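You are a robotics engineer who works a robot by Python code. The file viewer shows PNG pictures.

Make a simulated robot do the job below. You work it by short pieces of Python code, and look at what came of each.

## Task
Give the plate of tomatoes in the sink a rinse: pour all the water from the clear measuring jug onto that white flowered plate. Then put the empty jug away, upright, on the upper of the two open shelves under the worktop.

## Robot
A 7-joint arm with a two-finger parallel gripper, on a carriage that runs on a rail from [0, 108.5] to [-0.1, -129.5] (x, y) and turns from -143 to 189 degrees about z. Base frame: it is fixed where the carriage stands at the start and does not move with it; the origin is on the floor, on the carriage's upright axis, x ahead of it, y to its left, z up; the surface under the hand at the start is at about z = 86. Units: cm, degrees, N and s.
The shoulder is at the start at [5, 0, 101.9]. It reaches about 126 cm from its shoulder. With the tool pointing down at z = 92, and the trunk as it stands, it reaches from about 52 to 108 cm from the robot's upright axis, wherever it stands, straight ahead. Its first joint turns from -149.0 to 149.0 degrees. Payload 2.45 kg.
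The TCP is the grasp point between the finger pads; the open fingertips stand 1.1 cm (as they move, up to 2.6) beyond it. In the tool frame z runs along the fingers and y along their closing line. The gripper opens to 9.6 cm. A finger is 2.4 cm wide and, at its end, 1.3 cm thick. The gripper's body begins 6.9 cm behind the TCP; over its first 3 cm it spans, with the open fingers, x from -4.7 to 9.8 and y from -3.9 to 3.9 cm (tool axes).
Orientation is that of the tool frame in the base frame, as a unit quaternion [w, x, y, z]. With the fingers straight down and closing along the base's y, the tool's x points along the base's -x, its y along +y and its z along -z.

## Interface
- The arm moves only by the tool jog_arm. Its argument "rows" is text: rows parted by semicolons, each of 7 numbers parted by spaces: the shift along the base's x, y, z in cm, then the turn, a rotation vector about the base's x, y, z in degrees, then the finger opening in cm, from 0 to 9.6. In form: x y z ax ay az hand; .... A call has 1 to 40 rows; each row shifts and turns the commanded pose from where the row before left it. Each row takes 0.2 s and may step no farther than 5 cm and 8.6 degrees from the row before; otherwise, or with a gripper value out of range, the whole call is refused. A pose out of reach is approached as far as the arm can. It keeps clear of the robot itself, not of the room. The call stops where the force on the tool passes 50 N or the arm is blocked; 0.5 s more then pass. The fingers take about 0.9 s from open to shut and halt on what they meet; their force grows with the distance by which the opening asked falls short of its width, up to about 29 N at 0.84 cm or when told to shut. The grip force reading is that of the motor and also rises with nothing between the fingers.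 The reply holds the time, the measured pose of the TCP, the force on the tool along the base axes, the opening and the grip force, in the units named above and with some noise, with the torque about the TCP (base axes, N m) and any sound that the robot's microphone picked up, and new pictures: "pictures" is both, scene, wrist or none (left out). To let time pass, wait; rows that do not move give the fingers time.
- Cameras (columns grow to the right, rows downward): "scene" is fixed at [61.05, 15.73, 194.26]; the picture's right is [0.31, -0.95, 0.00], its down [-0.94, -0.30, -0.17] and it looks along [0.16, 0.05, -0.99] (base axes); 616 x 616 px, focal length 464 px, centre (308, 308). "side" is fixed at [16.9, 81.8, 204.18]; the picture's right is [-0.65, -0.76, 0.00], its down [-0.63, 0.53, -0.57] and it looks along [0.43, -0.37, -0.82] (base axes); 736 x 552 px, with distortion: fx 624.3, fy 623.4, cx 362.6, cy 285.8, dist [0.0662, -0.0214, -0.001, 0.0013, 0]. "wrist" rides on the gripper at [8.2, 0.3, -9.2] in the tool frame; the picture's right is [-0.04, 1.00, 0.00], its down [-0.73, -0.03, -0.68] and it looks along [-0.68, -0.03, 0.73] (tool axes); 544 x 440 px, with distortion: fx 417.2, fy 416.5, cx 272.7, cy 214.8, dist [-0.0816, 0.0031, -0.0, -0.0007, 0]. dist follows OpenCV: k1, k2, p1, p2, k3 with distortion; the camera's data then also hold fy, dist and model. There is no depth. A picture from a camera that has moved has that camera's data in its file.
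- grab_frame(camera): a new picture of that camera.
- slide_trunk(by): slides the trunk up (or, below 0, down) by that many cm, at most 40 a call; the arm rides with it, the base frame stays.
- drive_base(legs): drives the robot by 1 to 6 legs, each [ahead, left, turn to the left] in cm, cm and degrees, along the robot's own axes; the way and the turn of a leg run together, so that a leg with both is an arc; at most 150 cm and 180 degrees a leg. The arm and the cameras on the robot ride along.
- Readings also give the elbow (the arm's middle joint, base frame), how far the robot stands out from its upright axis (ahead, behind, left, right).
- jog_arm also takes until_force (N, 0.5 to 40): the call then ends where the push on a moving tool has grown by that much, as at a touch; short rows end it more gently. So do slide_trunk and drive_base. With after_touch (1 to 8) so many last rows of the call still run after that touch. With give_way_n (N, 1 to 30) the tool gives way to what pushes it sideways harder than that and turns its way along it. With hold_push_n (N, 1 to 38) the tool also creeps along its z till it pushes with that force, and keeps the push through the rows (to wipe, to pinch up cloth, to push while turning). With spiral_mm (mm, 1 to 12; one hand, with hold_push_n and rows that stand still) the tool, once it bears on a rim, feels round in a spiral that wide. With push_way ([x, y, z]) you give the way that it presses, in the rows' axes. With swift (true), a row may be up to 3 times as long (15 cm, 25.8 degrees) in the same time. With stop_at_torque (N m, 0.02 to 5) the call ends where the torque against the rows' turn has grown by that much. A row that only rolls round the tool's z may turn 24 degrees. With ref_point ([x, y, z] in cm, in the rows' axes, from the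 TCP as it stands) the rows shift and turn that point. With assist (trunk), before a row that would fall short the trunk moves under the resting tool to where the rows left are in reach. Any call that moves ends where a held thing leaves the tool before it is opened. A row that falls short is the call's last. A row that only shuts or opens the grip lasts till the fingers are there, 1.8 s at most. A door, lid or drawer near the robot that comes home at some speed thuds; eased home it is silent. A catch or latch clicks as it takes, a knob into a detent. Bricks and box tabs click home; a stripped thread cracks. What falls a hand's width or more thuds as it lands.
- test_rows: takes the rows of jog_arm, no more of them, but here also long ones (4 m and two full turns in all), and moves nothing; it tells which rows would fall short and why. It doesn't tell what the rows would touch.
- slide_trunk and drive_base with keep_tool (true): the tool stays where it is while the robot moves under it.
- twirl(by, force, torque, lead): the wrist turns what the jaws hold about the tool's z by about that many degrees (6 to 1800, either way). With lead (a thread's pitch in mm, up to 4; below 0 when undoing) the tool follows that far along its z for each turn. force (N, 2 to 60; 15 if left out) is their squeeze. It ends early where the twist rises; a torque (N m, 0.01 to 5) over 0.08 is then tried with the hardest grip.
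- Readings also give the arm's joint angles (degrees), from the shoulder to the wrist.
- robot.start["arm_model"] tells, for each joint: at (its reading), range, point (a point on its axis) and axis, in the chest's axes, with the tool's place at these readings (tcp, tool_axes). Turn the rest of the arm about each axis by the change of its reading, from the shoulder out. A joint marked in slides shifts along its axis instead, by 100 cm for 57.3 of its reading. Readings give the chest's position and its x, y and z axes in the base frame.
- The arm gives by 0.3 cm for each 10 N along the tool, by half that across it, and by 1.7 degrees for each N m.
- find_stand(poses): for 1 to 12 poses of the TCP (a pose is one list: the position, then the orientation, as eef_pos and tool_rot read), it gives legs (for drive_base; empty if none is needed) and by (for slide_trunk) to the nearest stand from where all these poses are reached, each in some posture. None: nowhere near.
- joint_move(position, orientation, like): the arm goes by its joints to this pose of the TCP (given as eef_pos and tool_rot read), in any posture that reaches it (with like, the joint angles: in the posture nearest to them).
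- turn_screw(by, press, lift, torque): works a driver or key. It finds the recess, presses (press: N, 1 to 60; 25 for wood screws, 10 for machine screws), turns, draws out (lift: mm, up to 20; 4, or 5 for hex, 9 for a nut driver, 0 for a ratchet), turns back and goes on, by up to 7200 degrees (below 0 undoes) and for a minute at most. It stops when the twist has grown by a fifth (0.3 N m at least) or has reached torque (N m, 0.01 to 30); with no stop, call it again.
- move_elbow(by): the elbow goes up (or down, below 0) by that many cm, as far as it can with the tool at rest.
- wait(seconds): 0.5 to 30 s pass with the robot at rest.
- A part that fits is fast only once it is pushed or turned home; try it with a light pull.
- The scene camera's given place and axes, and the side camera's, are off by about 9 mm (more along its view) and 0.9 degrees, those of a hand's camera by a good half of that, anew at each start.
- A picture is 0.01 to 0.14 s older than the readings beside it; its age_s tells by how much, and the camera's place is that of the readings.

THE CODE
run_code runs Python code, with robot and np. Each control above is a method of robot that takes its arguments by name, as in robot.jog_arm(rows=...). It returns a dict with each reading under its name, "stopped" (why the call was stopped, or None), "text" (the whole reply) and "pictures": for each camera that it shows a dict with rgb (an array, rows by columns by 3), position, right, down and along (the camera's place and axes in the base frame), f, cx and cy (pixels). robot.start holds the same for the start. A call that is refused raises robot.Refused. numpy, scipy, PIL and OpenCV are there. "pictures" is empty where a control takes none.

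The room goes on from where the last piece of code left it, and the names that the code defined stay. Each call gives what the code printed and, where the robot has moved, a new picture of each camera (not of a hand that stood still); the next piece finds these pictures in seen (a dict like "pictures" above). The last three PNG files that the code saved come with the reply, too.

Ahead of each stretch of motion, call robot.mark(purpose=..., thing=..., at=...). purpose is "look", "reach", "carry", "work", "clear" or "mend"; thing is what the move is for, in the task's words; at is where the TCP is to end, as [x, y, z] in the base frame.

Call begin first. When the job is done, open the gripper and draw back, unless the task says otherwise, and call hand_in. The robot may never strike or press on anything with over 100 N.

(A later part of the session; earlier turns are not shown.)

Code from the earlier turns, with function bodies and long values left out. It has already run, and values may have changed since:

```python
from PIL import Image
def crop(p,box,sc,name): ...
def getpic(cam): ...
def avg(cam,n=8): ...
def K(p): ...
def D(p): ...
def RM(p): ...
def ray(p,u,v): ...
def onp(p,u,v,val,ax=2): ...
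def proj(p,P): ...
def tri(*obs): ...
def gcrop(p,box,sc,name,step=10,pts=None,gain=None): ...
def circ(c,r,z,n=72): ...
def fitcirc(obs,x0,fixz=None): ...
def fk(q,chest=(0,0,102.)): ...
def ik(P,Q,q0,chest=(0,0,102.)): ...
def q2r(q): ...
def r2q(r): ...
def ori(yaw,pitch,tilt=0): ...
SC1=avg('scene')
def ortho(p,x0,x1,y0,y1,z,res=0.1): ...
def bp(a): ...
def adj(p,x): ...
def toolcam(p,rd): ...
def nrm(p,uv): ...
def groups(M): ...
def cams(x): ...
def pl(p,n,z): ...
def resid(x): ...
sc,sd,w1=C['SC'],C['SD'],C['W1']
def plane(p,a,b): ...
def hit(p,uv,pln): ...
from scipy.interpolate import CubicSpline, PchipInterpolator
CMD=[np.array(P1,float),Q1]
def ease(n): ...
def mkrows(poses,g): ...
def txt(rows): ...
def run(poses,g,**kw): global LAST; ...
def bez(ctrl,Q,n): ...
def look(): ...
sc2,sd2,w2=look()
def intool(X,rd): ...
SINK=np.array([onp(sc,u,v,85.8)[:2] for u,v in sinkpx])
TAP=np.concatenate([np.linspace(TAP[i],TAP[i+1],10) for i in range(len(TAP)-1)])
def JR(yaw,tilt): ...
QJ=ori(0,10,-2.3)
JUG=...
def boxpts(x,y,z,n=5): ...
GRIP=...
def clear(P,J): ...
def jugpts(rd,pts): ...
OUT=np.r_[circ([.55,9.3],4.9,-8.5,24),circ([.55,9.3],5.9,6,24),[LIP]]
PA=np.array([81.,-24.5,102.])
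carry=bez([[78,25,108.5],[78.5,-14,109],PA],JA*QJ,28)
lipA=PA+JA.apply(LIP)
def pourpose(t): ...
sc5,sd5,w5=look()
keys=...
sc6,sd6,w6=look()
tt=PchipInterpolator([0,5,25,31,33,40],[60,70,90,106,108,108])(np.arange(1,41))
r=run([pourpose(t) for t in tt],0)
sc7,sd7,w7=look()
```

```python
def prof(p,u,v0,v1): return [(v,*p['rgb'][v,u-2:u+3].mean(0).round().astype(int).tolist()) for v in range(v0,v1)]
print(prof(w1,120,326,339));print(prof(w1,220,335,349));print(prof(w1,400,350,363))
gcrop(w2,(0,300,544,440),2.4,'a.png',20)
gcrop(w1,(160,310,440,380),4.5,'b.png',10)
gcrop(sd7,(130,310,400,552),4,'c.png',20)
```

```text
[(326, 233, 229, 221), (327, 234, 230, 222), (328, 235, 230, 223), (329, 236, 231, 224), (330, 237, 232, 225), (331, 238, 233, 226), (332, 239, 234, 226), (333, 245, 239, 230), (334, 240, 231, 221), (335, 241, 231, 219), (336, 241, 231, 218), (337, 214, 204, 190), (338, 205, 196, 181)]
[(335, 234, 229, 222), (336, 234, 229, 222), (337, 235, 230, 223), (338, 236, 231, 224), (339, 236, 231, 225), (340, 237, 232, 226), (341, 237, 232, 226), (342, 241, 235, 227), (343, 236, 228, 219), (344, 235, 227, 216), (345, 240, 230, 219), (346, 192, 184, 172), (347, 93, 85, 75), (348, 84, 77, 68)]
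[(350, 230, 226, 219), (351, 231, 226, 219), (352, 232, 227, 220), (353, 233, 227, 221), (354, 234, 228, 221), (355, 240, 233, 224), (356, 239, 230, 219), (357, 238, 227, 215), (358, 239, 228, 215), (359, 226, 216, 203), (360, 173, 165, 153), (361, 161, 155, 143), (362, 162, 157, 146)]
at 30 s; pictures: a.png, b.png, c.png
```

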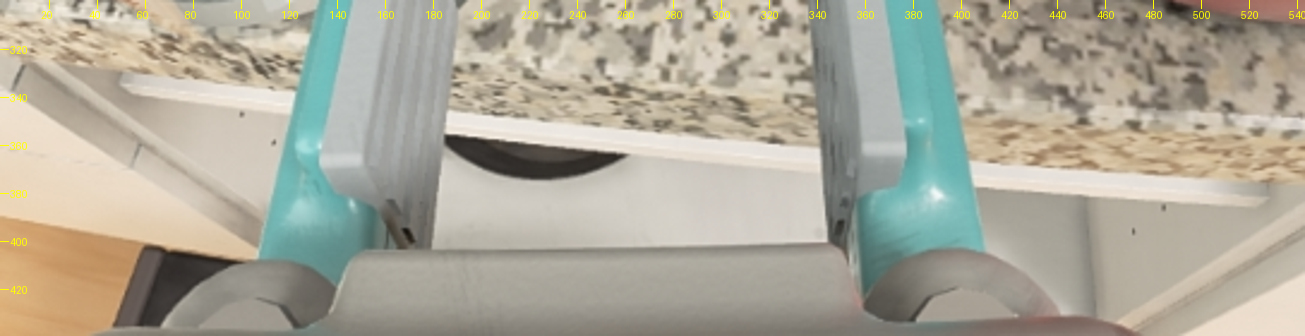

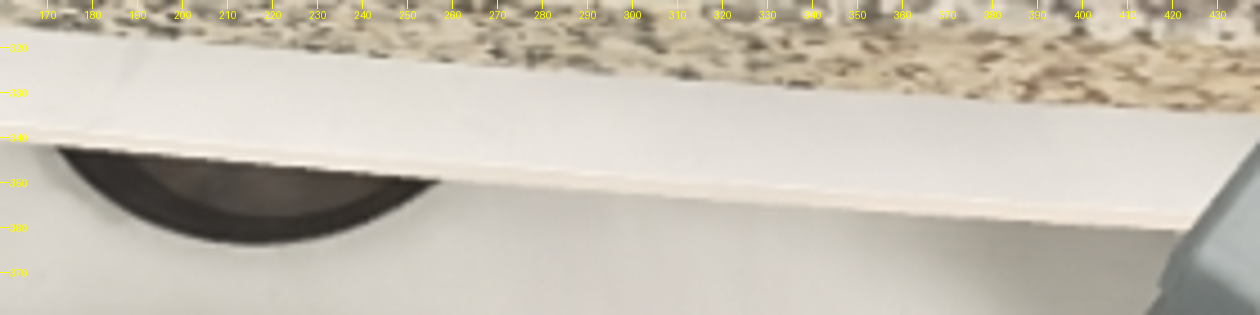

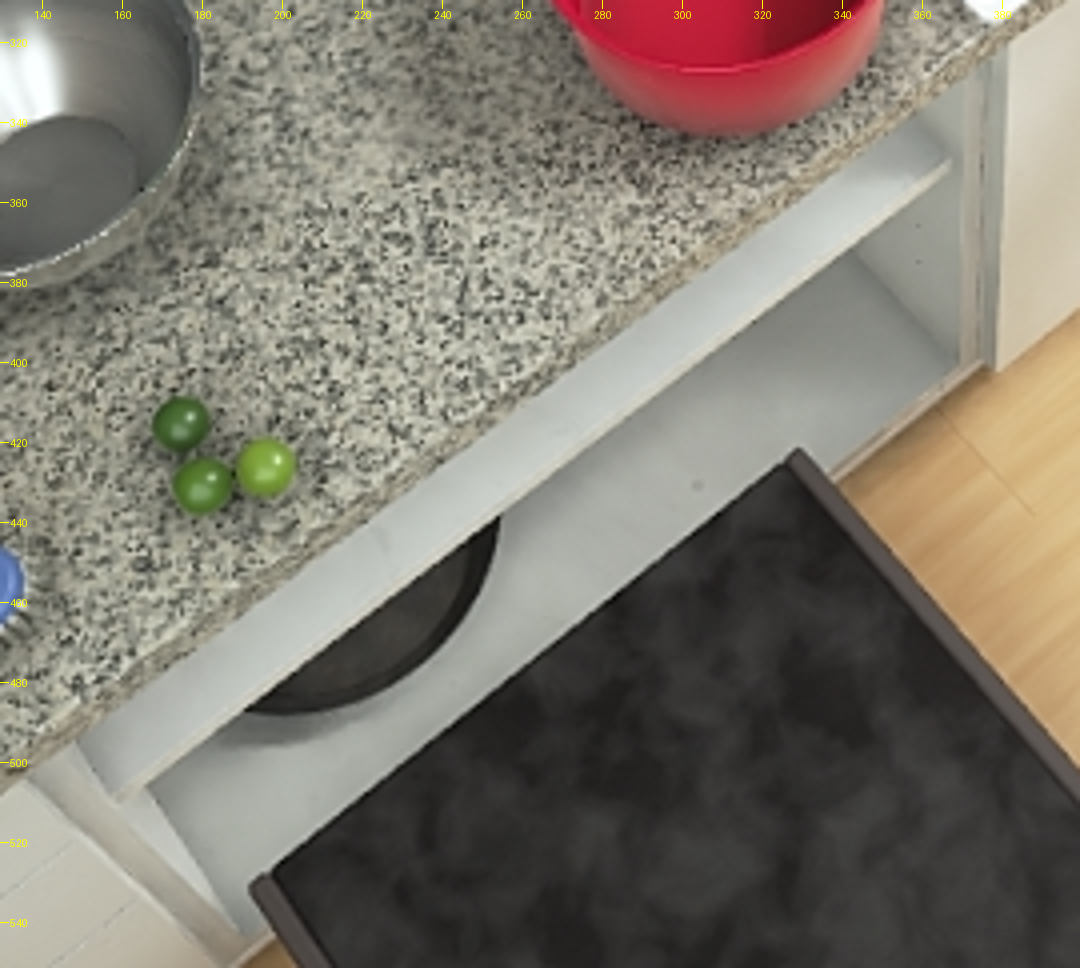

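```python
pe=plane(w1,(120,333.3),(400,355.5))
print('shelf top edge',[hit(sd,uv,pe) for uv in [(366.8,348.7),(157.5,508.3)]])
print(tri((sd,366.8,348.7),(w2,528,383)),tri((sd,157.5,508.3),(w2,49.5,333.5)))
print('holes',tri((sd,359,365.7),(w2,484.5,386)),tri((sd,359,374.8),(w2,471.8,396)))
print('worktop underside',onp(w1,320,327.5,70.1,0))
print('visible depth',[onp(sd,u,v,54) for u,v in [(357,337),(290,387),(230,432),(148,495)]],onp(w1,320,327.5,54))
q=[-40,70,5,5,90,40,100]
for P,yaw in [([66,48,66],0),([68,48,66],0),([78,49,64.5],0),([89,50,62.5],0),([70,30,85],-15),([66,35,80],-10),([68,15,95],-25)]:
    Q=JR(yaw,0)*QJ;q=ik(np.array(P),Q,q);print(P,q,np.array(P)+Q.apply([0,0,-21.66]))
```

```text
shelf top edge [array([79.24, 27.54, 52.83]), array([79.76, 92.42, 51.29])]
(array([80.13, 26.78, 50.18]), [0.24, 0.24]) (array([80.4 , 92.53, 49.72]), [0.0, 0.0])
holes (array([83.98, 26.57, 34.26]), [0.04, 0.04]) (array([83.81, 26.83, 28.6 ]), [0.09, 0.09])
worktop underside [70.1  51.89 83.1 ]
visible depth [array([83.29, 27.63, 54.  ]), array([83.24, 50.65, 54.  ]), array([83.16, 69.35, 54.  ]), array([82.79, 92.38, 54.  ])] [82.23 50.88 54.  ]
[66, 48, 66] [-50.34  62.58   6.89   6.89  79.63  50.01 119.87] [44.67 47.85 69.76]
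[68, 48, 66] [-48.95  63.06   7.22   7.22  79.21  48.71 119.55] [46.67 47.85 69.76]
[78, 49, 64.5] [-43.39  64.61   9.37   9.37  77.24  43.51 118.86] [56.67 48.85 68.26]
[89, 50, 62.5] [-38.5   65.95  11.95  11.95  75.47  38.88 118.49] [67.67 49.85 66.26]
[70, 30, 85] [-38.57  76.86   3.52   3.52  92.53  52.09 101.26] [49.36 35.38 88.76]
[66, 35, 80] [-43.97  71.81   3.57   3.57  88.72  52.42 107.65] [44.97 38.56 83.76]
[68, 15, 95] [-28.71  86.27   1.1    1.1   99.69  53.23  89.51] [48.6  23.88 98.76]
at 30 s; pictures: none, as the robot has not moved
```

```python
WP=np.array([[*pourpose(108)[0],-22,108],[88,-24.5,99.8,-24,76],[83,-22.5,102.3,-28,40],[77.5,-11,105,-29,10],[72,6,106.5,-22,0],[65,25,105,-12,0],[60,39,96.5,-4,0],[59.5,45,82,0,0],[61.8,47,70,0,0],[68,47.5,64,0,0]])
def through(WP,n,ramp=4):
    d=np.maximum(np.linalg.norm(np.diff(WP[:,:3],axis=0),axis=1)/5,np.linalg.norm(np.diff(WP[:,3:],axis=0),axis=1)/8.6);u=np.r_[0,np.cumsum(d)]
    cp=CubicSpline(u,WP[:,:3],bc_type='natural');ca=PchipInterpolator(u,WP[:,3:])
    uu=np.linspace(0,u[-1],1000);c=np.r_[0,np.cumsum(np.maximum(np.linalg.norm(np.diff(cp(uu),axis=0),axis=1)/5,np.linalg.norm(np.diff(ca(uu),axis=0),axis=1)/8.6))]
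    i=np.arange(n)+.5;v=np.minimum(1,np.minimum(i,n-i)/ramp);s=np.interp(np.cumsum(v)/v.sum()*c[-1],c,uu)
    return [(cp(x),JR(*ca(x))*QJ) for x in s]
def dbox(X,lo,hi): return np.linalg.norm(np.maximum(0,np.maximum(np.array(lo)-X,X-np.array(hi))),axis=1).min()
def clear2(p,Q):
    X=p+(Q*QJ.inv()).apply(np.r_[JUG,GRIP])
    bw=np.hypot(np.maximum(0,np.linalg.norm(X[:,:2]-[80.8,42.4],axis=1)-10),np.maximum(0,np.maximum(X[:,2]-95.7,85-X[:,2]))).min()
    return np.array([dbox(X,[70,0,83],[130,120,86]),dbox(X,[71,2,85],[95,30,94]),bw,dbox(X,[27,45,0],[73,90,46.3])])
back=through(WP,40);q=LAST['joint angles']
rows=mkrows(back,0);print(np.linalg.norm(rows[:,:3],axis=1).max(),np.linalg.norm(rows[:,3:6],axis=1).max())
for p,Q in back:
    q=ik(p,Q,q);print(p,q.round(),np.array(clear(p,Q*QJ.inv())) if p[1]<0 else '',clear2(p,Q))
print(robot.test_rows(rows=txt(rows))['text'])
```

```text
4.187969212937979 7.203562160579338
[ 92.64 -20.55  98.88] [ 8. 87.  7.  7. 77. 25. -1.] [1.8 5.8] [ 8.11  6.04 35.83 67.89]
[ 92.22 -20.96  98.94] [ 8. 87.  7.  7. 78. 25.  0.] [2.  5.4] [ 8.52  6.37 36.41 68.26]
[ 91.52 -21.64  99.04] [ 8. 87.  7.  7. 80. 24.  2.] [2.5 4.6] [ 9.26  6.79 37.38 68.91]
[ 90.56 -22.54  99.19] [ 9. 88.  6.  6. 84. 24.  5.] [3.6 3.8] [10.36  7.22 38.33 69.9 ]
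[ 89.48 -23.47  99.4 ] [10. 88.  6.  6. 88. 23.  8.] [4.9 3. ] [11.72  7.86 38.85 71.1 ]
[ 88.45 -24.23  99.66] [11. 89.  6.  6. 93. 23. 11.] [4.9 2.4] [13.15  8.7  39.35 72.34]
[ 87.47 -24.76  99.99] [11. 89.  6.  6. 97. 23. 13.] [4.4 2.1] [14.6   9.7  39.81 73.59]
[ 86.53 -25.01 100.39] [ 11.  90.   5.   5. 102.  23.  16.] [4. 2.] [14.09 10.76 40.12 74.76]
[ 85.59 -24.89 100.86] [ 11.  91.   5.   5. 106.  24.  19.] [3.8 2. ] [13.47 11.87 40.28 75.01]
[ 84.61 -24.32 101.4 ] [ 11.  92.   5.   5. 110.  25.  22.] [4.1 2.2] [13.03 12.92 40.28 75.24]
[ 83.55 -23.23 101.99] [ 10.  93.   5.   5. 113.  26.  26.] [5.2 2.6] [13.09 11.43 40.13 75.33]
[ 82.41 -21.6  102.62] [  9.  94.   4.   4. 116.  27.  31.] [7.  3.2] [13.42  9.91 39.86 74.1 ]
[ 81.29 -19.66 103.22] [  8.  94.   4.   4. 118.  28.  36.] [9. 4.] [11.97  9.46 38.06 72.06]
[ 80.12 -17.32 103.81] [  6.  95.   3.   3. 119.  30.  42.] [11.4  5.1] [ 9.51  8.1  36.1  70.09]
[ 78.76 -14.23 104.45] [  3.  96.   3.   3. 120.  32.  48.] [14.6  6.4] [ 7.71  5.14 33.85 68.01]
[ 77.27 -10.37 105.09] [ -0.  97.   2.   2. 119.  35.  55.] [18.6  7. ] [ 8.39  1.1  30.43 65.78]
[ 75.93  -6.44 105.59] [ -4.  98.   2.   2. 118.  37.  59.] [22.8  7. ] [ 9.69  1.69 26.49 63.65]
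[ 74.67  -2.46 105.97] [ -8.  99.   2.   2. 118.  39.  62.] [26.9  7. ] [10.76  2.76 22.31 61.64]
[ 73.43   1.53 106.26] [-12.  99.   1.   1. 117.  40.  64.]  [11.54  3.54 18.08 59.77]
[ 72.16   5.51 106.48] [-16.  99.   1.   1. 116.  42.  66.]  [11.98  3.98 14.15 58.01]
[ 70.82   9.48 106.61] [-20. 100.   1.   1. 115.  44.  67.]  [12.11  4.11 10.57 56.35]
[ 69.41  13.42 106.61] [-24. 100.   1.   1. 114.  46.  68.]  [12.11  4.11  7.33 54.86]
[ 67.95  17.34 106.39] [-29. 100.   1.   1. 113.  48.  70.]  [11.89  3.89  4.64 53.45]
[ 66.47  21.22 105.87] [-33.  99.   1.   1. 111.  50.  72.]  [11.37  3.37  2.58 52.04]
[ 64.99  25.04 104.99] [-37.  98.   1.   1. 110.  51.  74.]  [10.49  2.55  1.18 50.56]
[ 63.54  28.75 103.71] [-41.  96.   1.   1. 108.  53.  76.]  [ 9.21  4.73  0.9  48.96]
[ 62.2   32.32 101.99] [-44.  94.   1.   1. 106.  53.  79.]  [ 7.57  7.93  1.78 47.19]
[61.01 35.66 99.77] [-47.  92.   2.   2. 104.  54.  83.]  [ 5.87  9.5   3.28 44.97]
[60.1  38.62 96.96] [-50.  89.   2.   2. 101.  54.  87.]  [ 4.51 10.92  4.82 42.16]
[59.57 40.99 93.55] [-52.  85.   2.   2.  99.  54.  91.]  [ 4.46 12.44  6.08 38.75]
[59.38 42.75 89.77] [-53.  81.   3.   3.  96.  53.  96.]  [ 4.62 13.89  6.9  34.97]
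[59.4  44.06 85.79] [-53.  77.   3.   3.  93.  52. 101.]  [ 4.49 14.92  7.61 30.99]
[59.51 45.06 81.72] [-54.  74.   4.   4.  90.  52. 106.]  [ 4.15 15.9   8.04 26.92]
[59.7  45.88 77.62] [-54.  70.   4.   4.  87.  52. 110.]  [ 3.85 17.6   8.41 22.82]
[60.34 46.54 73.54] [-54.  67.   5.   5.  85.  53. 114.]  [ 4.72 19.74  9.8  18.74]
[61.97 47.03 69.73] [-53.  64.   6.   6.  82.  52. 117.]  [ 7.44 21.41 11.67 14.93]
[64.36 47.29 66.98] [-51.  63.   6.   6.  80.  51. 120.]  [10.02 20.87 13.18 12.18]
[66.35 47.42 65.28] [-50.  62.   7.   7.  79.  50. 121.]  [11.49 20.53 13.61 10.48]
[67.59 47.48 64.32] [-49.  62.   7.   7.  78.  49. 121.]  [11.16 20.43 13.4   9.52]
[68.  47.5 64. ] [-49.  62.   7.   7.  78.  49. 122.]  [11.09 20.42 13.37  9.2 ]
every row is in reach
at 30 s; pictures: scene, wrist, side
```

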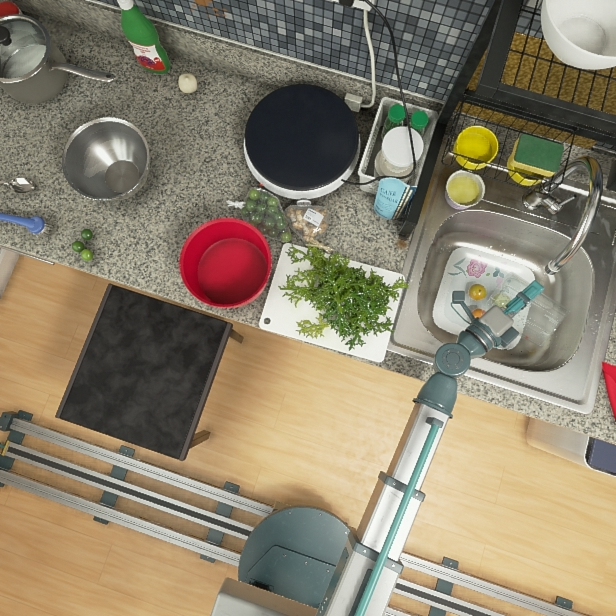

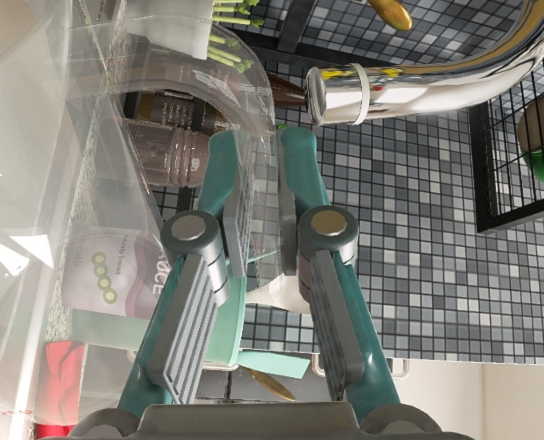

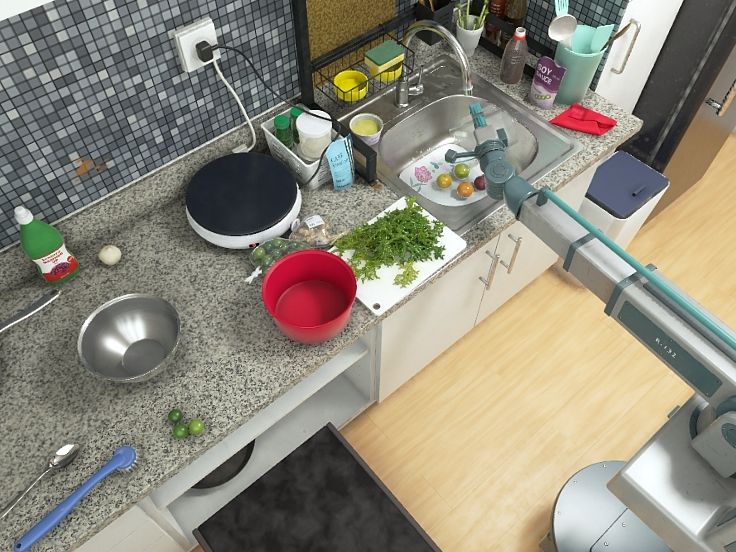

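```python
WP=np.array([[*pourpose(108)[0],-22,108],[88,-24,100.4,-24,76],[83,-22,103.8,-28,40],[77.5,-11,107,-29,10],[72,6,108.5,-22,0],[64.8,25,107.2,-12,0],[59.8,39,98,-4,0],[59.3,45,82,0,0],[62.3,47,69.8,0,0],[70.5,47.5,63.8,0,0]])
back=through(WP,40);rows=mkrows(back,0)
cl=np.min([clear2(p,Q) for p,Q in back],0);cs=np.min([clear(p,Q*QJ.inv()) for p,Q in back if p[1]<0],0);print(cl,cs)
t=robot.test_rows(rows=txt(rows))['text'];print(t)
assert cl.min()>2.3 and cs.min()>1.6 and 'every row' in t
robot.mark(purpose='carry',thing='empty jug, to the upper open shelf',at=[89.5,47.5,59])
r=run(back,0);RD8=r
sc8,sd8,w8=look()
gcrop(w8,(0,0,544,440),2,'a.png',20)
gcrop(sc8,(410,220,600,380),5.5,'b.png',20)
```

```text
[3.77 2.91 1.68 9.  ] [1.8 2.4]
every row is in reach
Traceback (most recent call last):
  File "code23", line 6, in <module>
    assert cl.min()>2.3 and cs.min()>1.6 and 'every row' in t
           ^^^^^^^^^^^^^^^^^^^^^^^^^^^^^^^^^^^^^^^^^^^^^^^^^^
AssertionError
at 30 s; pictures: scene, wrist, side
```

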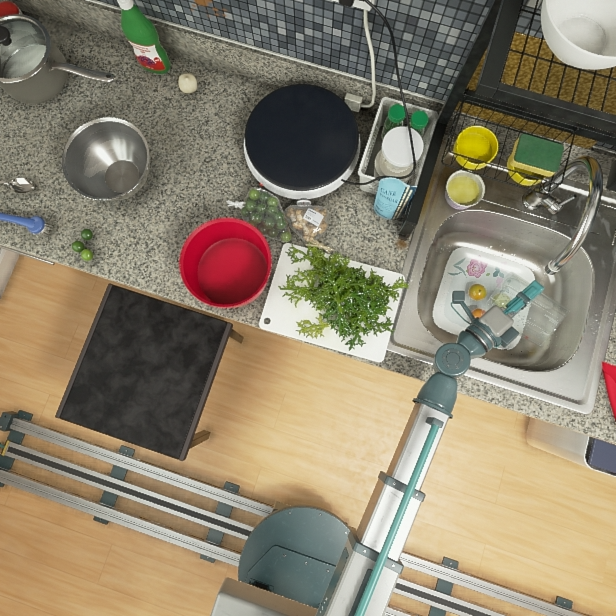

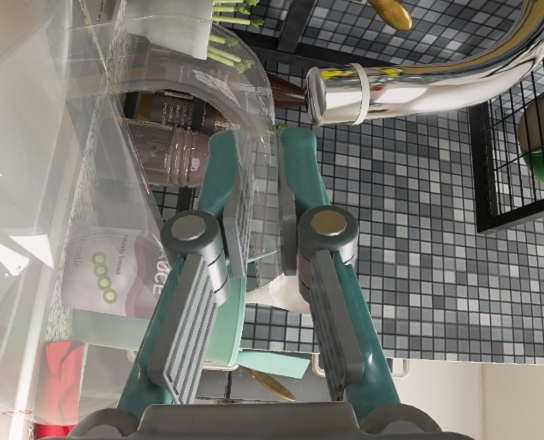

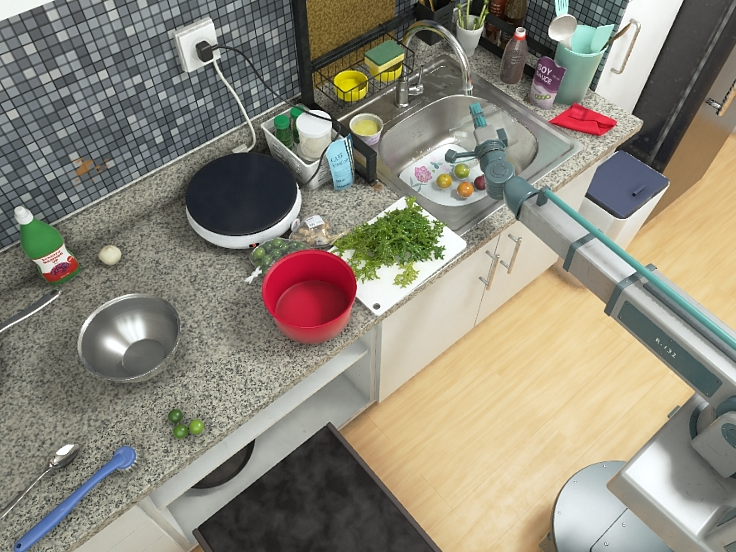

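```python
WP[5]=[63.8,26,108,-11,0];WP[6]=[58.8,39.5,99,-3,0];WP[7]=[58.9,45,82,0,0]
back=through(WP,40);rows=mkrows(back,0)
cl=np.min([clear2(p,Q) for p,Q in back],0);cs=np.min([clear(p,Q*QJ.inv()) for p,Q in back if p[1]<0],0);print(cl,cs)
t=robot.test_rows(rows=txt(rows))['text'];print(t)
assert cl.min()>2.3 and cs.min()>1.6 and 'every row' in t
robot.mark(purpose='carry',thing='empty jug, to the upper open shelf',at=[89.5,47.5,59])
r=run(back,0);RD8=r
sc8,sd8,w8=look()
gcrop(w8,(0,0,544,440),2,'a.png',20)
gcrop(sc8,(410,220,600,380),5.5,'b.png',20)
```

```text
[3.95 3.09 3.08 9.  ] [1.8 2.4]
every row is in reach
time_s: 38.4
eef_pos: [70.62, 47.48, 63.89]
tool_rot: [-0.012, 0.766, -0.013, 0.643]
force: [0.4, -0.2, -1.7]
torque: [-0.15, 0.0, 0.0]
gripper_width: 0.91
grip_force: 29.0
joint angles: [-47.0, 62.1, 7.3, 8.4, 77.3, 47.4, 121.0]
elbow: [43.34, 40.74, 72.21]
joints allow a turn about the tool's z of: [50.0, -290.0]
trunk travel left (down, up): [-52.4, 18.6]
robot x, y, heading: [0.1, -0.12, -0.3]
stands out: [73.3, 21.8, 129.5, 150.5]
chest position: [-0.01, -0.04, 102.0]
chest axes: [[1.0, 0.0, -0.0001], [0.0, 1.0, -0.0001], [0.0001, 0.0001, 1.0]]
err [ 0.12 -0.02  0.09] [-0.29 -0.02 -0.26]
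at 38 s; pictures: scene, wrist, side, a.png, b.png
```

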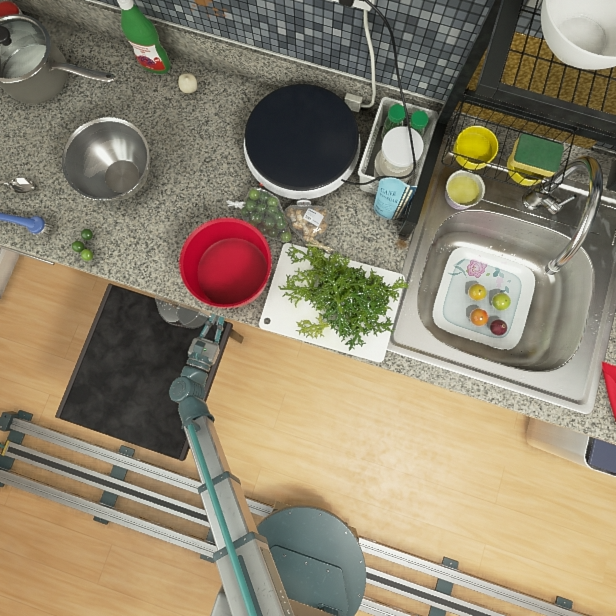

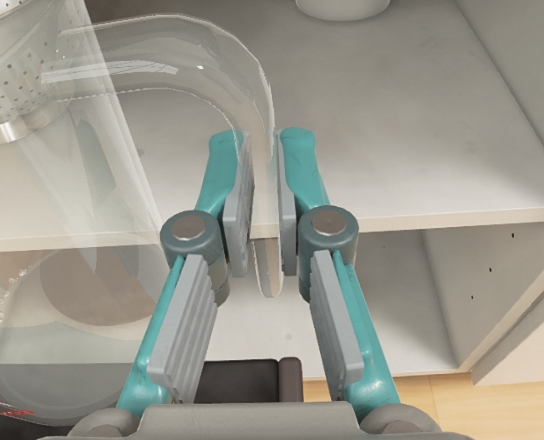

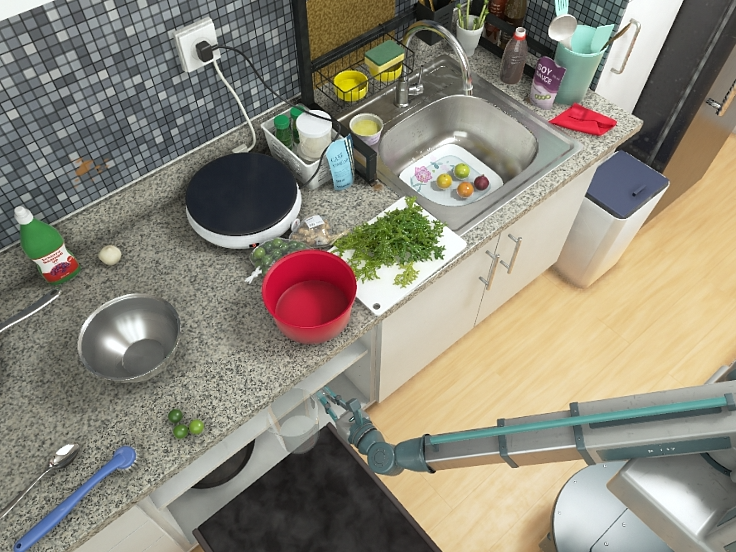

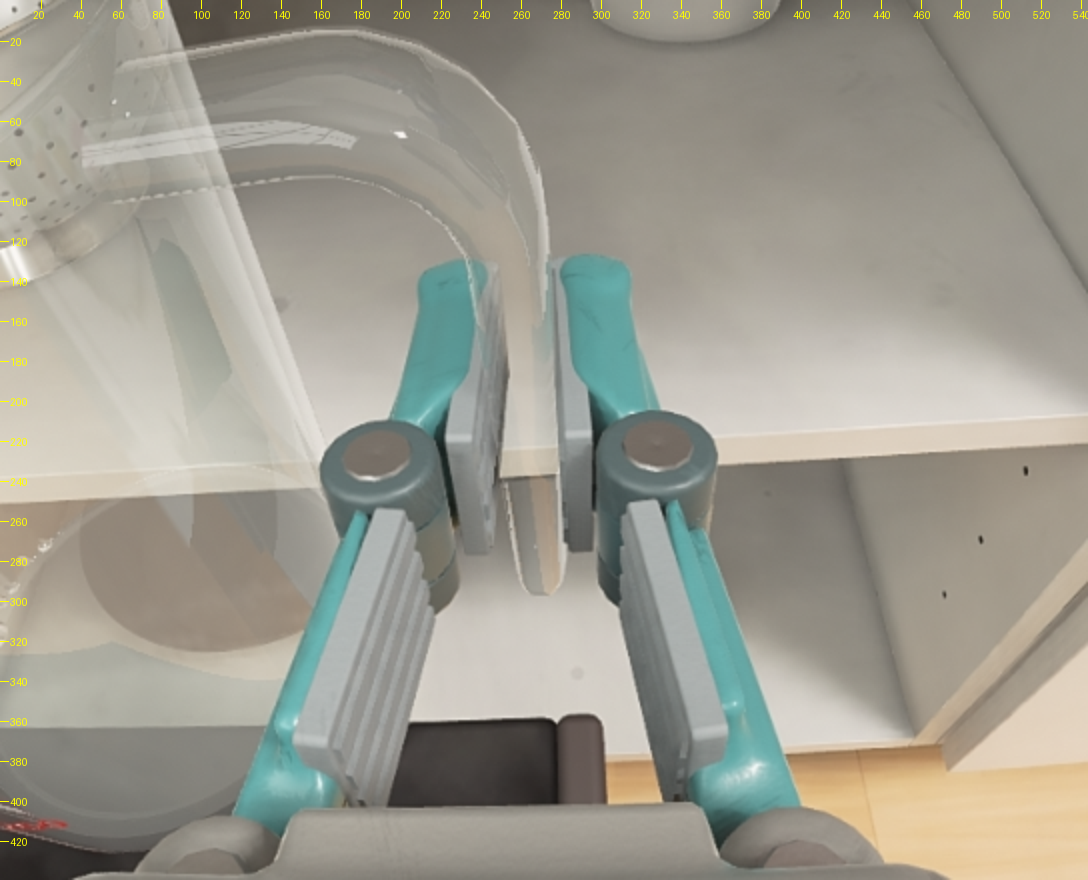

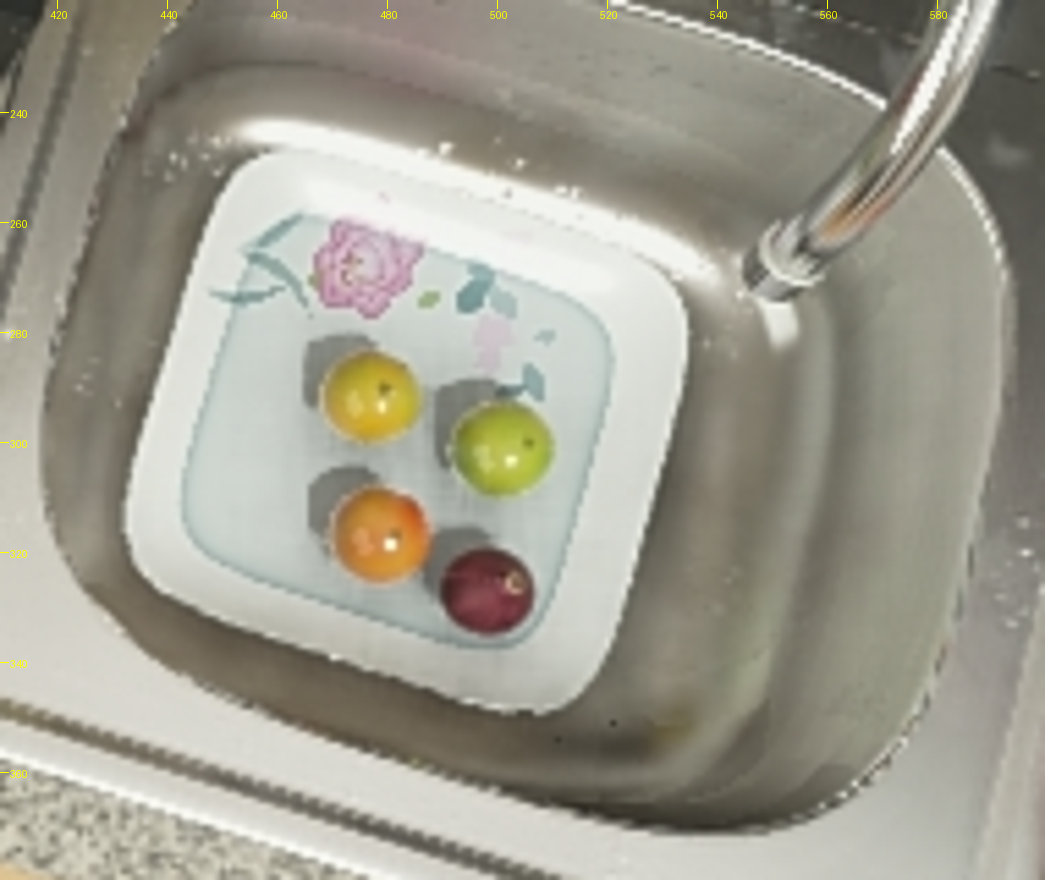

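```python
pe=plane(w8,(30,236.5),(540,206.7))
print('shelf top edge',[hit(sd,uv,pe) for uv in [(366.8,348.7),(157.5,508.3)]],[hit(w1,uv,pe) for uv in [(120,333.3),(400,355.5)]])
zs=51
print('colander foot',[onp(w8,u,v,zs) for u,v in [(2,143),(25,138),(50,125),(66,110),(73,95)]],fitcirc([(w8,[(2,143),(25,138),(50,125),(66,110),(73,95)])],[95,70,5,51],zs))
print('pot',onp(w8,342,20,zs),'side',onp(w8,540,140,zs),onp(w8,460,8,zs))
for z in (56,59,62): print(z,onp(w8,85,0,z),onp(w8,92,25,z),onp(w8,50,0,z),onp(w8,0,26,z))
gcrop(w8,(0,0,160,170),6,'a.png',10)
```

```text
shelf top edge [array([80.68, 26.3 , 49.35]), array([80.27, 92.51, 50.05])] [array([80.17, 82.4 , 50.16]), array([80.28, 38.57, 49.9 ])]
colander foot [array([89.99, 71.77, 51.  ]), array([90.37, 69.67, 51.  ]), array([91.85, 67.78, 51.  ]), array([93.83, 66.87, 51.  ]), array([96.11, 66.87, 51.  ])] (array([94.88, 71.63,  4.9 , 51.  ]), np.float64(0.01452466091187665))
pot [105.7   40.16  51.  ] side [85.77 27.44 51.  ] [106.86  27.19  51.  ]
56 [105.15  66.16  56.  ] [99.46 63.8  56.  ] [106.36  70.41  56.  ] [101.89  74.19  56.  ]
59 [97.81 62.73 59.  ] [93.11 60.78 59.  ] [98.8  66.24 59.  ] [95.11 69.36 59.  ]
62 [90.47 59.3  62.  ] [86.76 57.75 62.  ] [91.25 62.07 62.  ] [88.34 64.53 62.  ]
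at 38 s; pictures: a.png
```

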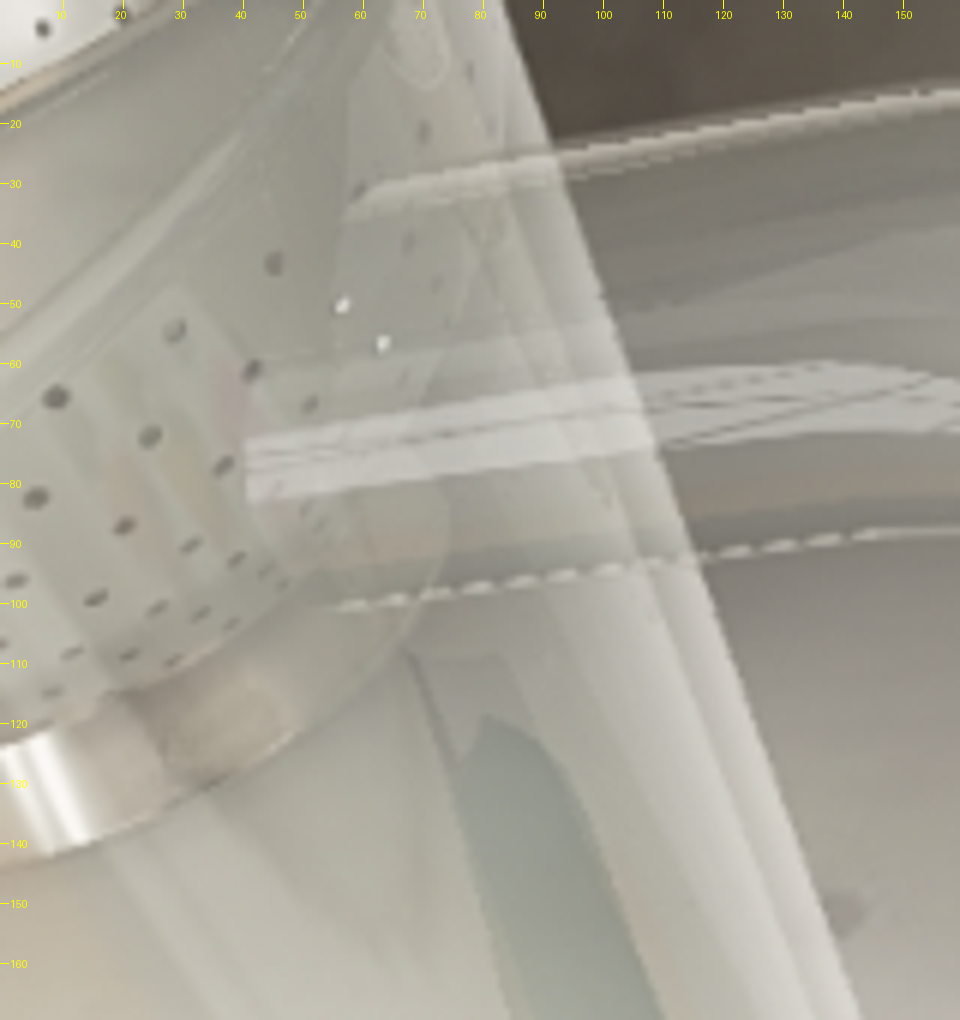

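```python
QP=JR(0,-0.5)*QJ
robot.mark(purpose='carry',thing='empty jug, onto the upper open shelf',at=[90,38.2,58.5])
r=run(bez([[76,40,62.8],[88,38.2,62.5],[90,38.2,59.9]],QP,13),0)
if not r['stopped'] and abs(r['force'][2]+1.5)<1.6:
    P=CMD[0].copy()
    r=run([(P-[0,0,0.13*i],QP) for i in range(1,21)],0,until_force=2.5)
RD9=r
sc9,sd9,w9=look()
gcrop(w9,(0,0,544,440),2,'a.png',20)
```

```text
time_s: 41.5
eef_pos: [90.05, 38.2, 59.99]
tool_rot: [-0.019, 0.767, -0.016, 0.642]
force: [0.8, -0.1, -1.5]
torque: [-0.15, 0.01, 0.02]
gripper_width: 0.91
grip_force: 29.3
joint angles: [-30.8, 62.7, 10.2, 11.2, 64.8, 33.3, 128.1]
elbow: [60.8, 33.52, 68.29]
joints allow a turn about the tool's z of: [40.0, -300.0]
trunk travel left (down, up): [-52.4, 18.6]
robot x, y, heading: [0.1, -0.12, -0.3]
stands out: [92.8, 21.9, 129.5, 150.5]
chest position: [-0.01, -0.04, 102.0]
chest axes: [[1.0, 0.0, -0.0001], [0.0, 1.0, -0.0001], [0.0001, 0.0001, 1.0]]
err [0.05 0.   0.09] [ 0.05  0.14 -0.  ]
time_s: 45.4
eef_pos: [90.11, 38.05, 58.02]
tool_rot: [-0.02, 0.766, -0.017, 0.642]
force: [-0.1, -1.3, -0.6]
torque: [-0.07, -0.05, -0.01]
gripper_width: 0.91
grip_force: 29.0
joint angles: [-30.8, 61.6, 10.4, 11.5, 63.1, 33.9, 130.2]
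elbow: [61.28, 33.1, 66.68]
joints allow a turn about the tool's z of: [40.0, -300.0]
trunk travel left (down, up): [-52.5, 18.5]
robot x, y, heading: [0.1, -0.12, -0.3]
stands out: [92.8, 21.8, 129.5, 150.5]
chest position: [-0.02, -0.05, 102.0]
chest axes: [[1.0, 0.0, 0.0], [0.0, 1.0, 0.0], [0.0, 0.0, 1.0]]
stopped in row 17: the force on the tool changed by as much as was asked; the commanded pose now lies on the row's line, as far along as the tool got
err [ 0.11 -0.15  0.72] [ 0.21  0.07 -0.02]
at 45 s; pictures: scene, wrist, side, a.png
```

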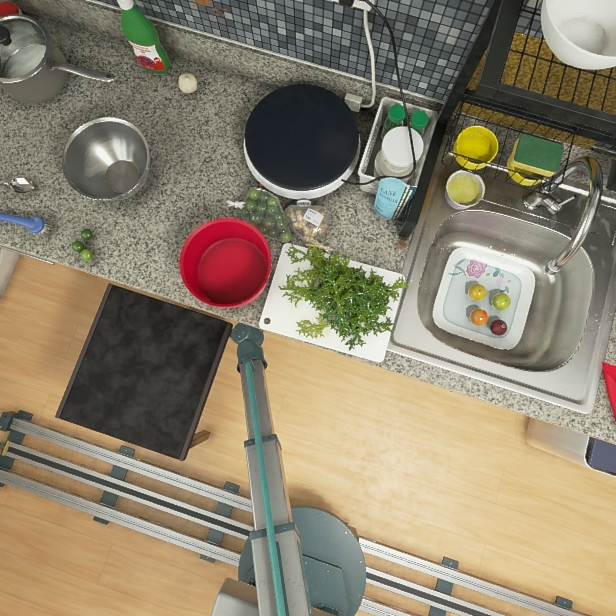

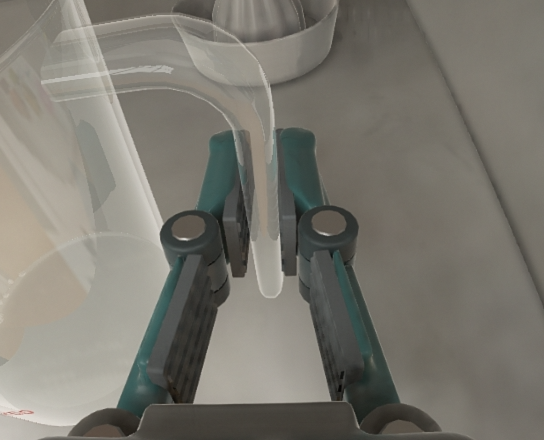

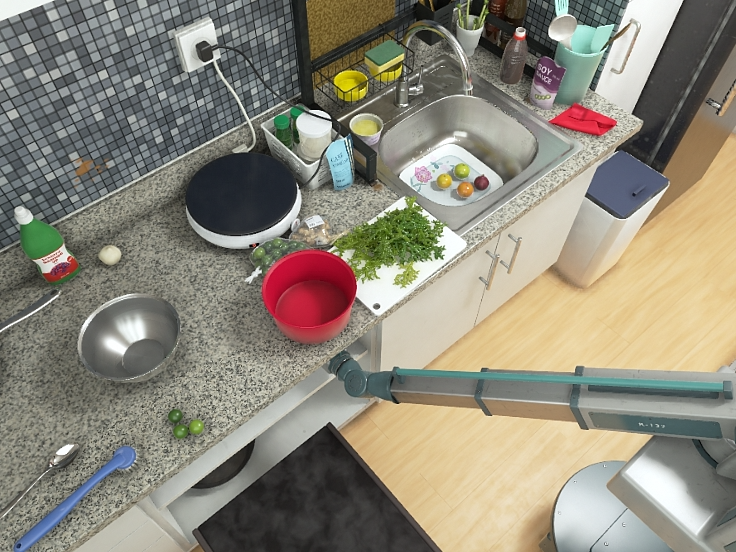

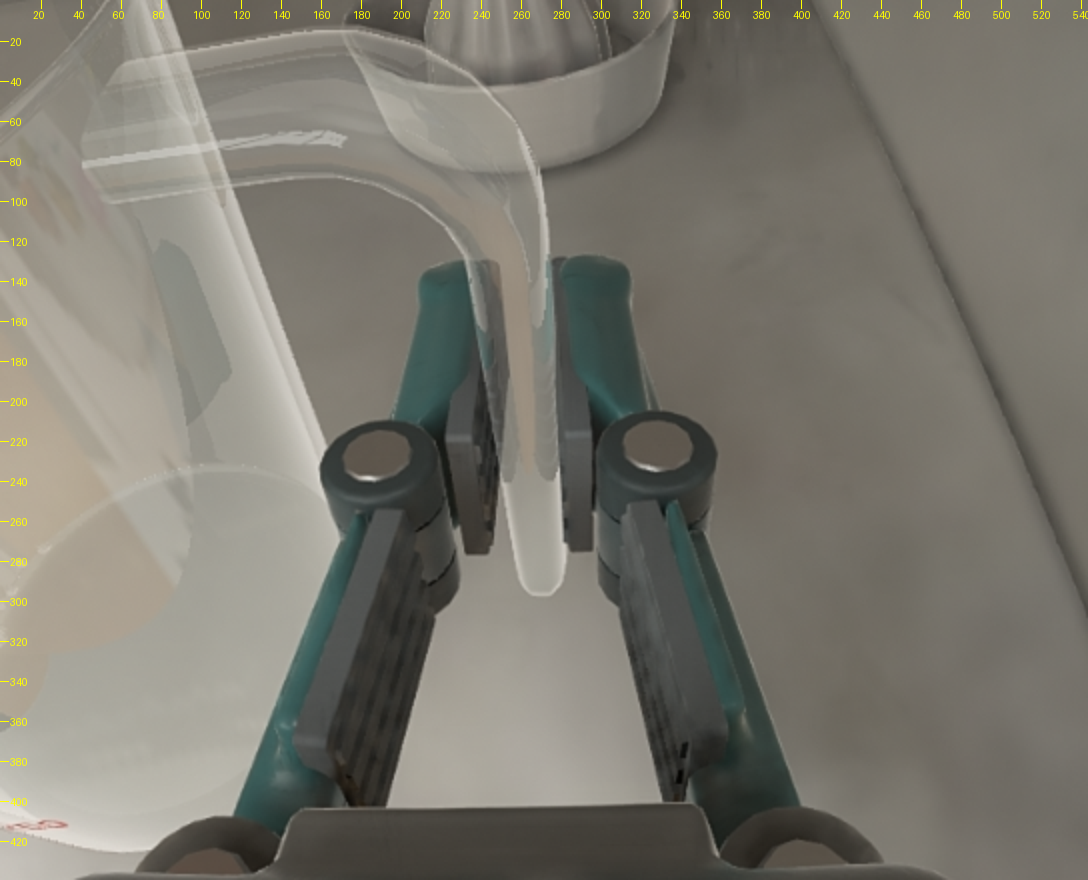

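```python
robot.mark(purpose='clear',thing='empty jug on the upper open shelf',at=[68,39.5,66])
P,Q=CMD[0].copy(),CMD[1]
ps=[(P,Q)]*2+bez([P+[-8,0,0],P+[-14,0,0.8],[72,P[1],62],[68,39.5,66]],Q,14)
g=[2.6 if p[0]>79 else 9.6 for p,_ in ps]
print(np.array([p for p,_ in ps]).T,g)
r=run(ps,g);RD10=r
sc10,sd10,w10=look()
gcrop(w10,(0,0,544,440),2,'a.png',20)
d=np.abs(sc10['rgb'].astype(int)-SC1['rgb']).clip(0,85)*3
Image.fromarray(np.hstack([sc10['rgb'],d.astype(np.uint8)])).save('b.png')
```

```text
[[90.11 90.11 89.65 88.37 86.5  84.23 81.78 79.31 76.95 74.79 72.89 71.25 69.91 68.89 68.23 68.  ]
 [38.05 38.05 38.05 38.05 38.05 38.05 38.06 38.08 38.14 38.25 38.42 38.65 38.93 39.2  39.42 39.5 ]
 [58.02 58.02 58.02 58.04 58.1  58.25 58.56 59.07 59.81 60.77 61.89 63.07 64.19 65.13 65.77 66.  ]] [2.6, 2.6, 2.6, 2.6, 2.6, 2.6, 2.6, 2.6, 9.6, 9.6, 9.6, 9.6, 9.6, 9.6, 9.6, 9.6]
time_s: 49.5
eef_pos: [67.89, 39.48, 65.89]
tool_rot: [-0.02, 0.766, -0.017, 0.643]
force: [0.4, -0.9, 0.4]
torque: [-0.01, 0.0, 0.02]
gripper_width: 9.61
grip_force: 0.0
joint angles: [-43.5, 60.6, 5.1, 6.1, 73.2, 44.5, 125.2]
elbow: [40.11, 33.53, 74.6]
joints allow a turn about the tool's z of: [40.0, -290.0]
trunk travel left (down, up): [-52.5, 18.5]
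robot x, y, heading: [0.1, -0.12, -0.3]
stands out: [69.1, 21.9, 129.5, 150.5]
chest position: [-0.02, -0.05, 102.0]
chest axes: [[1.0, 0.0, 0.0], [0.0, 1.0, 0.0], [0.0, 0.0, 1.0]]
err [-0.11 -0.02 -0.11] [-0.   -0.09 -0.  ]
at 49 s; pictures: scene, wrist, side, a.png, b.png
```

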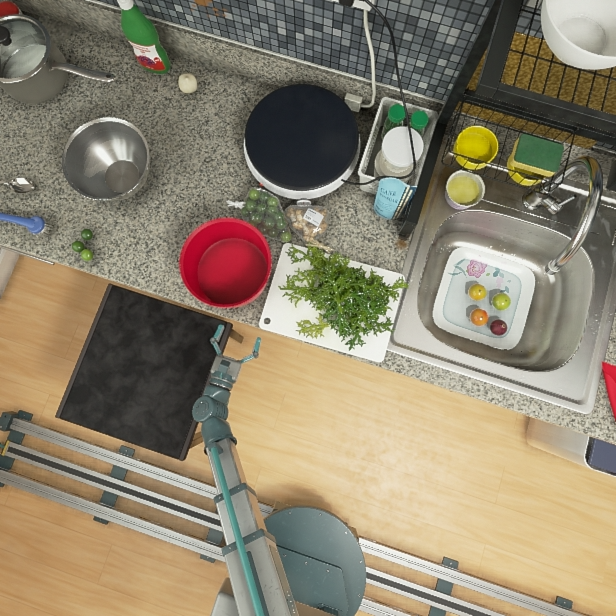

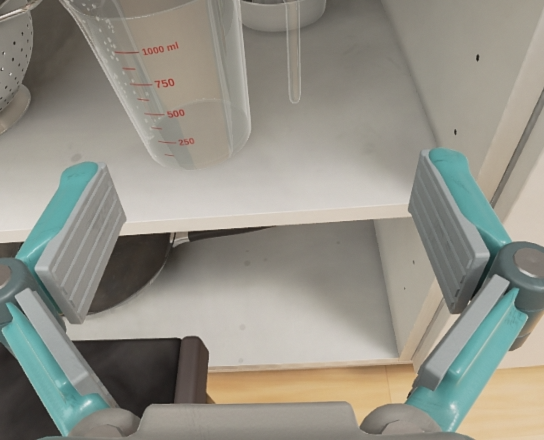

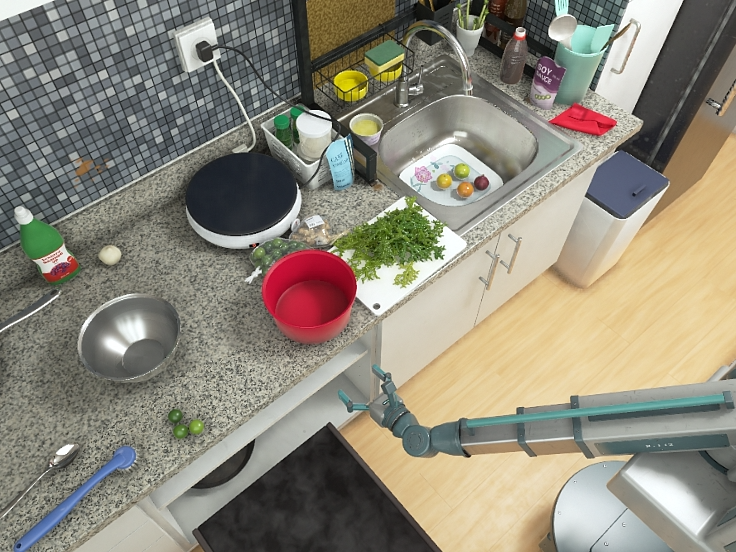

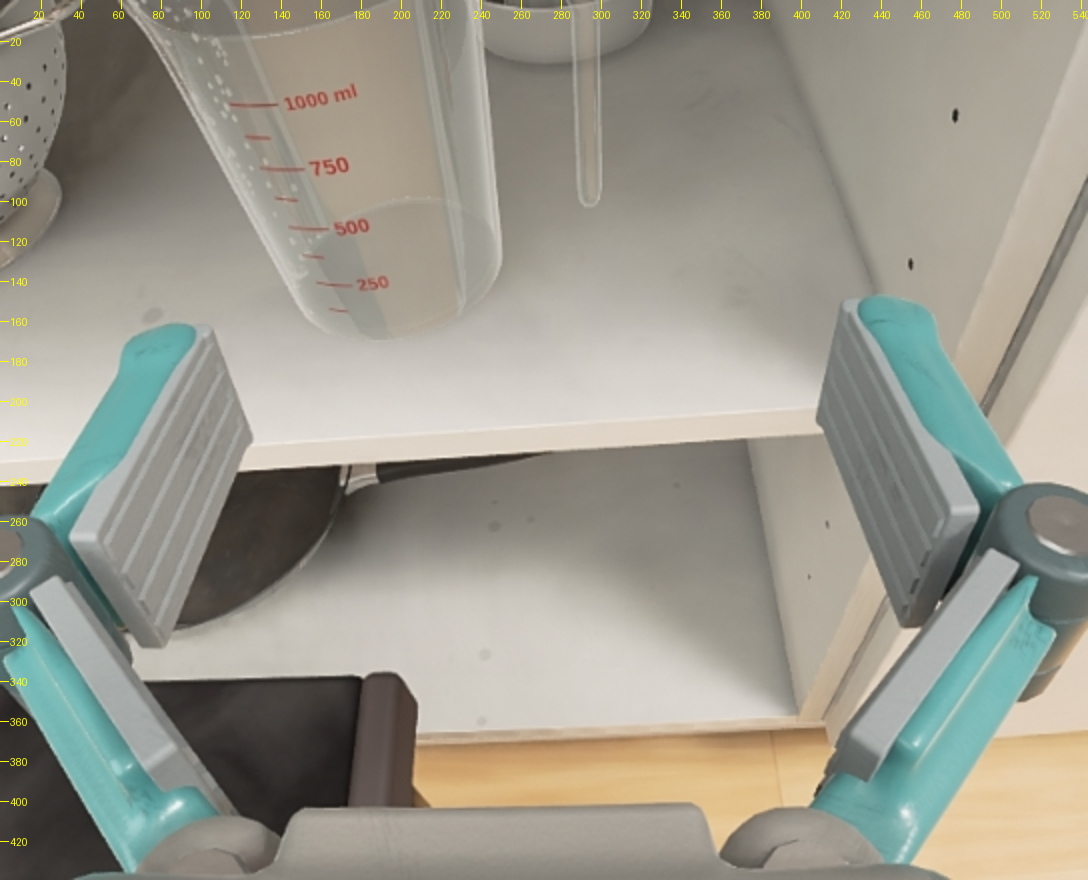

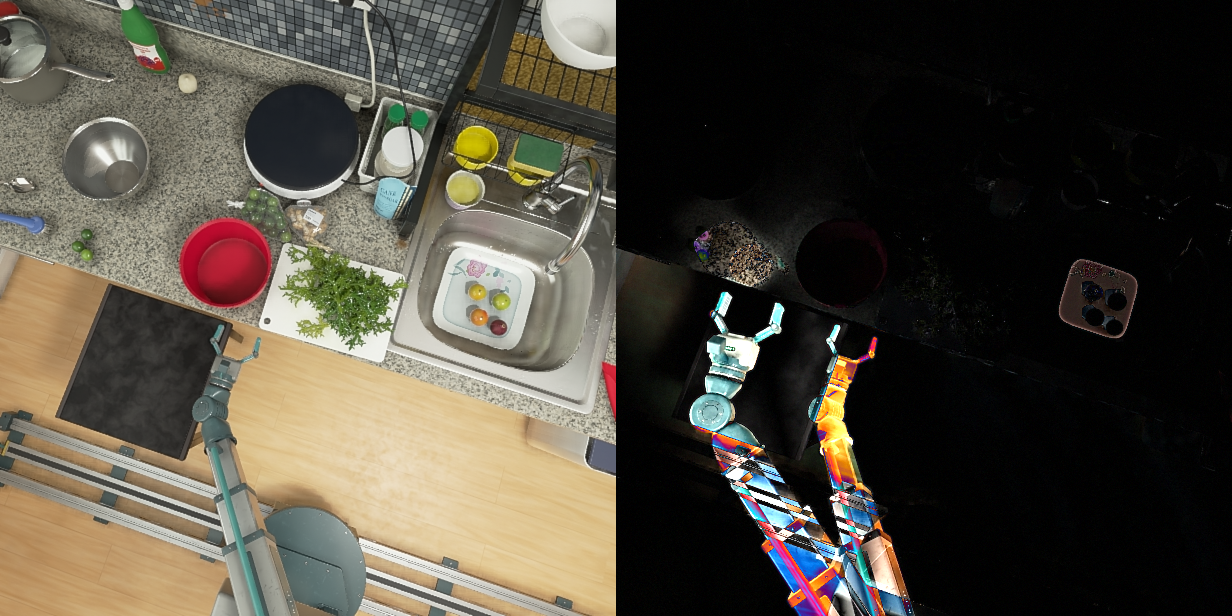

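Request:
hand_in()

```text
Handed in.
```

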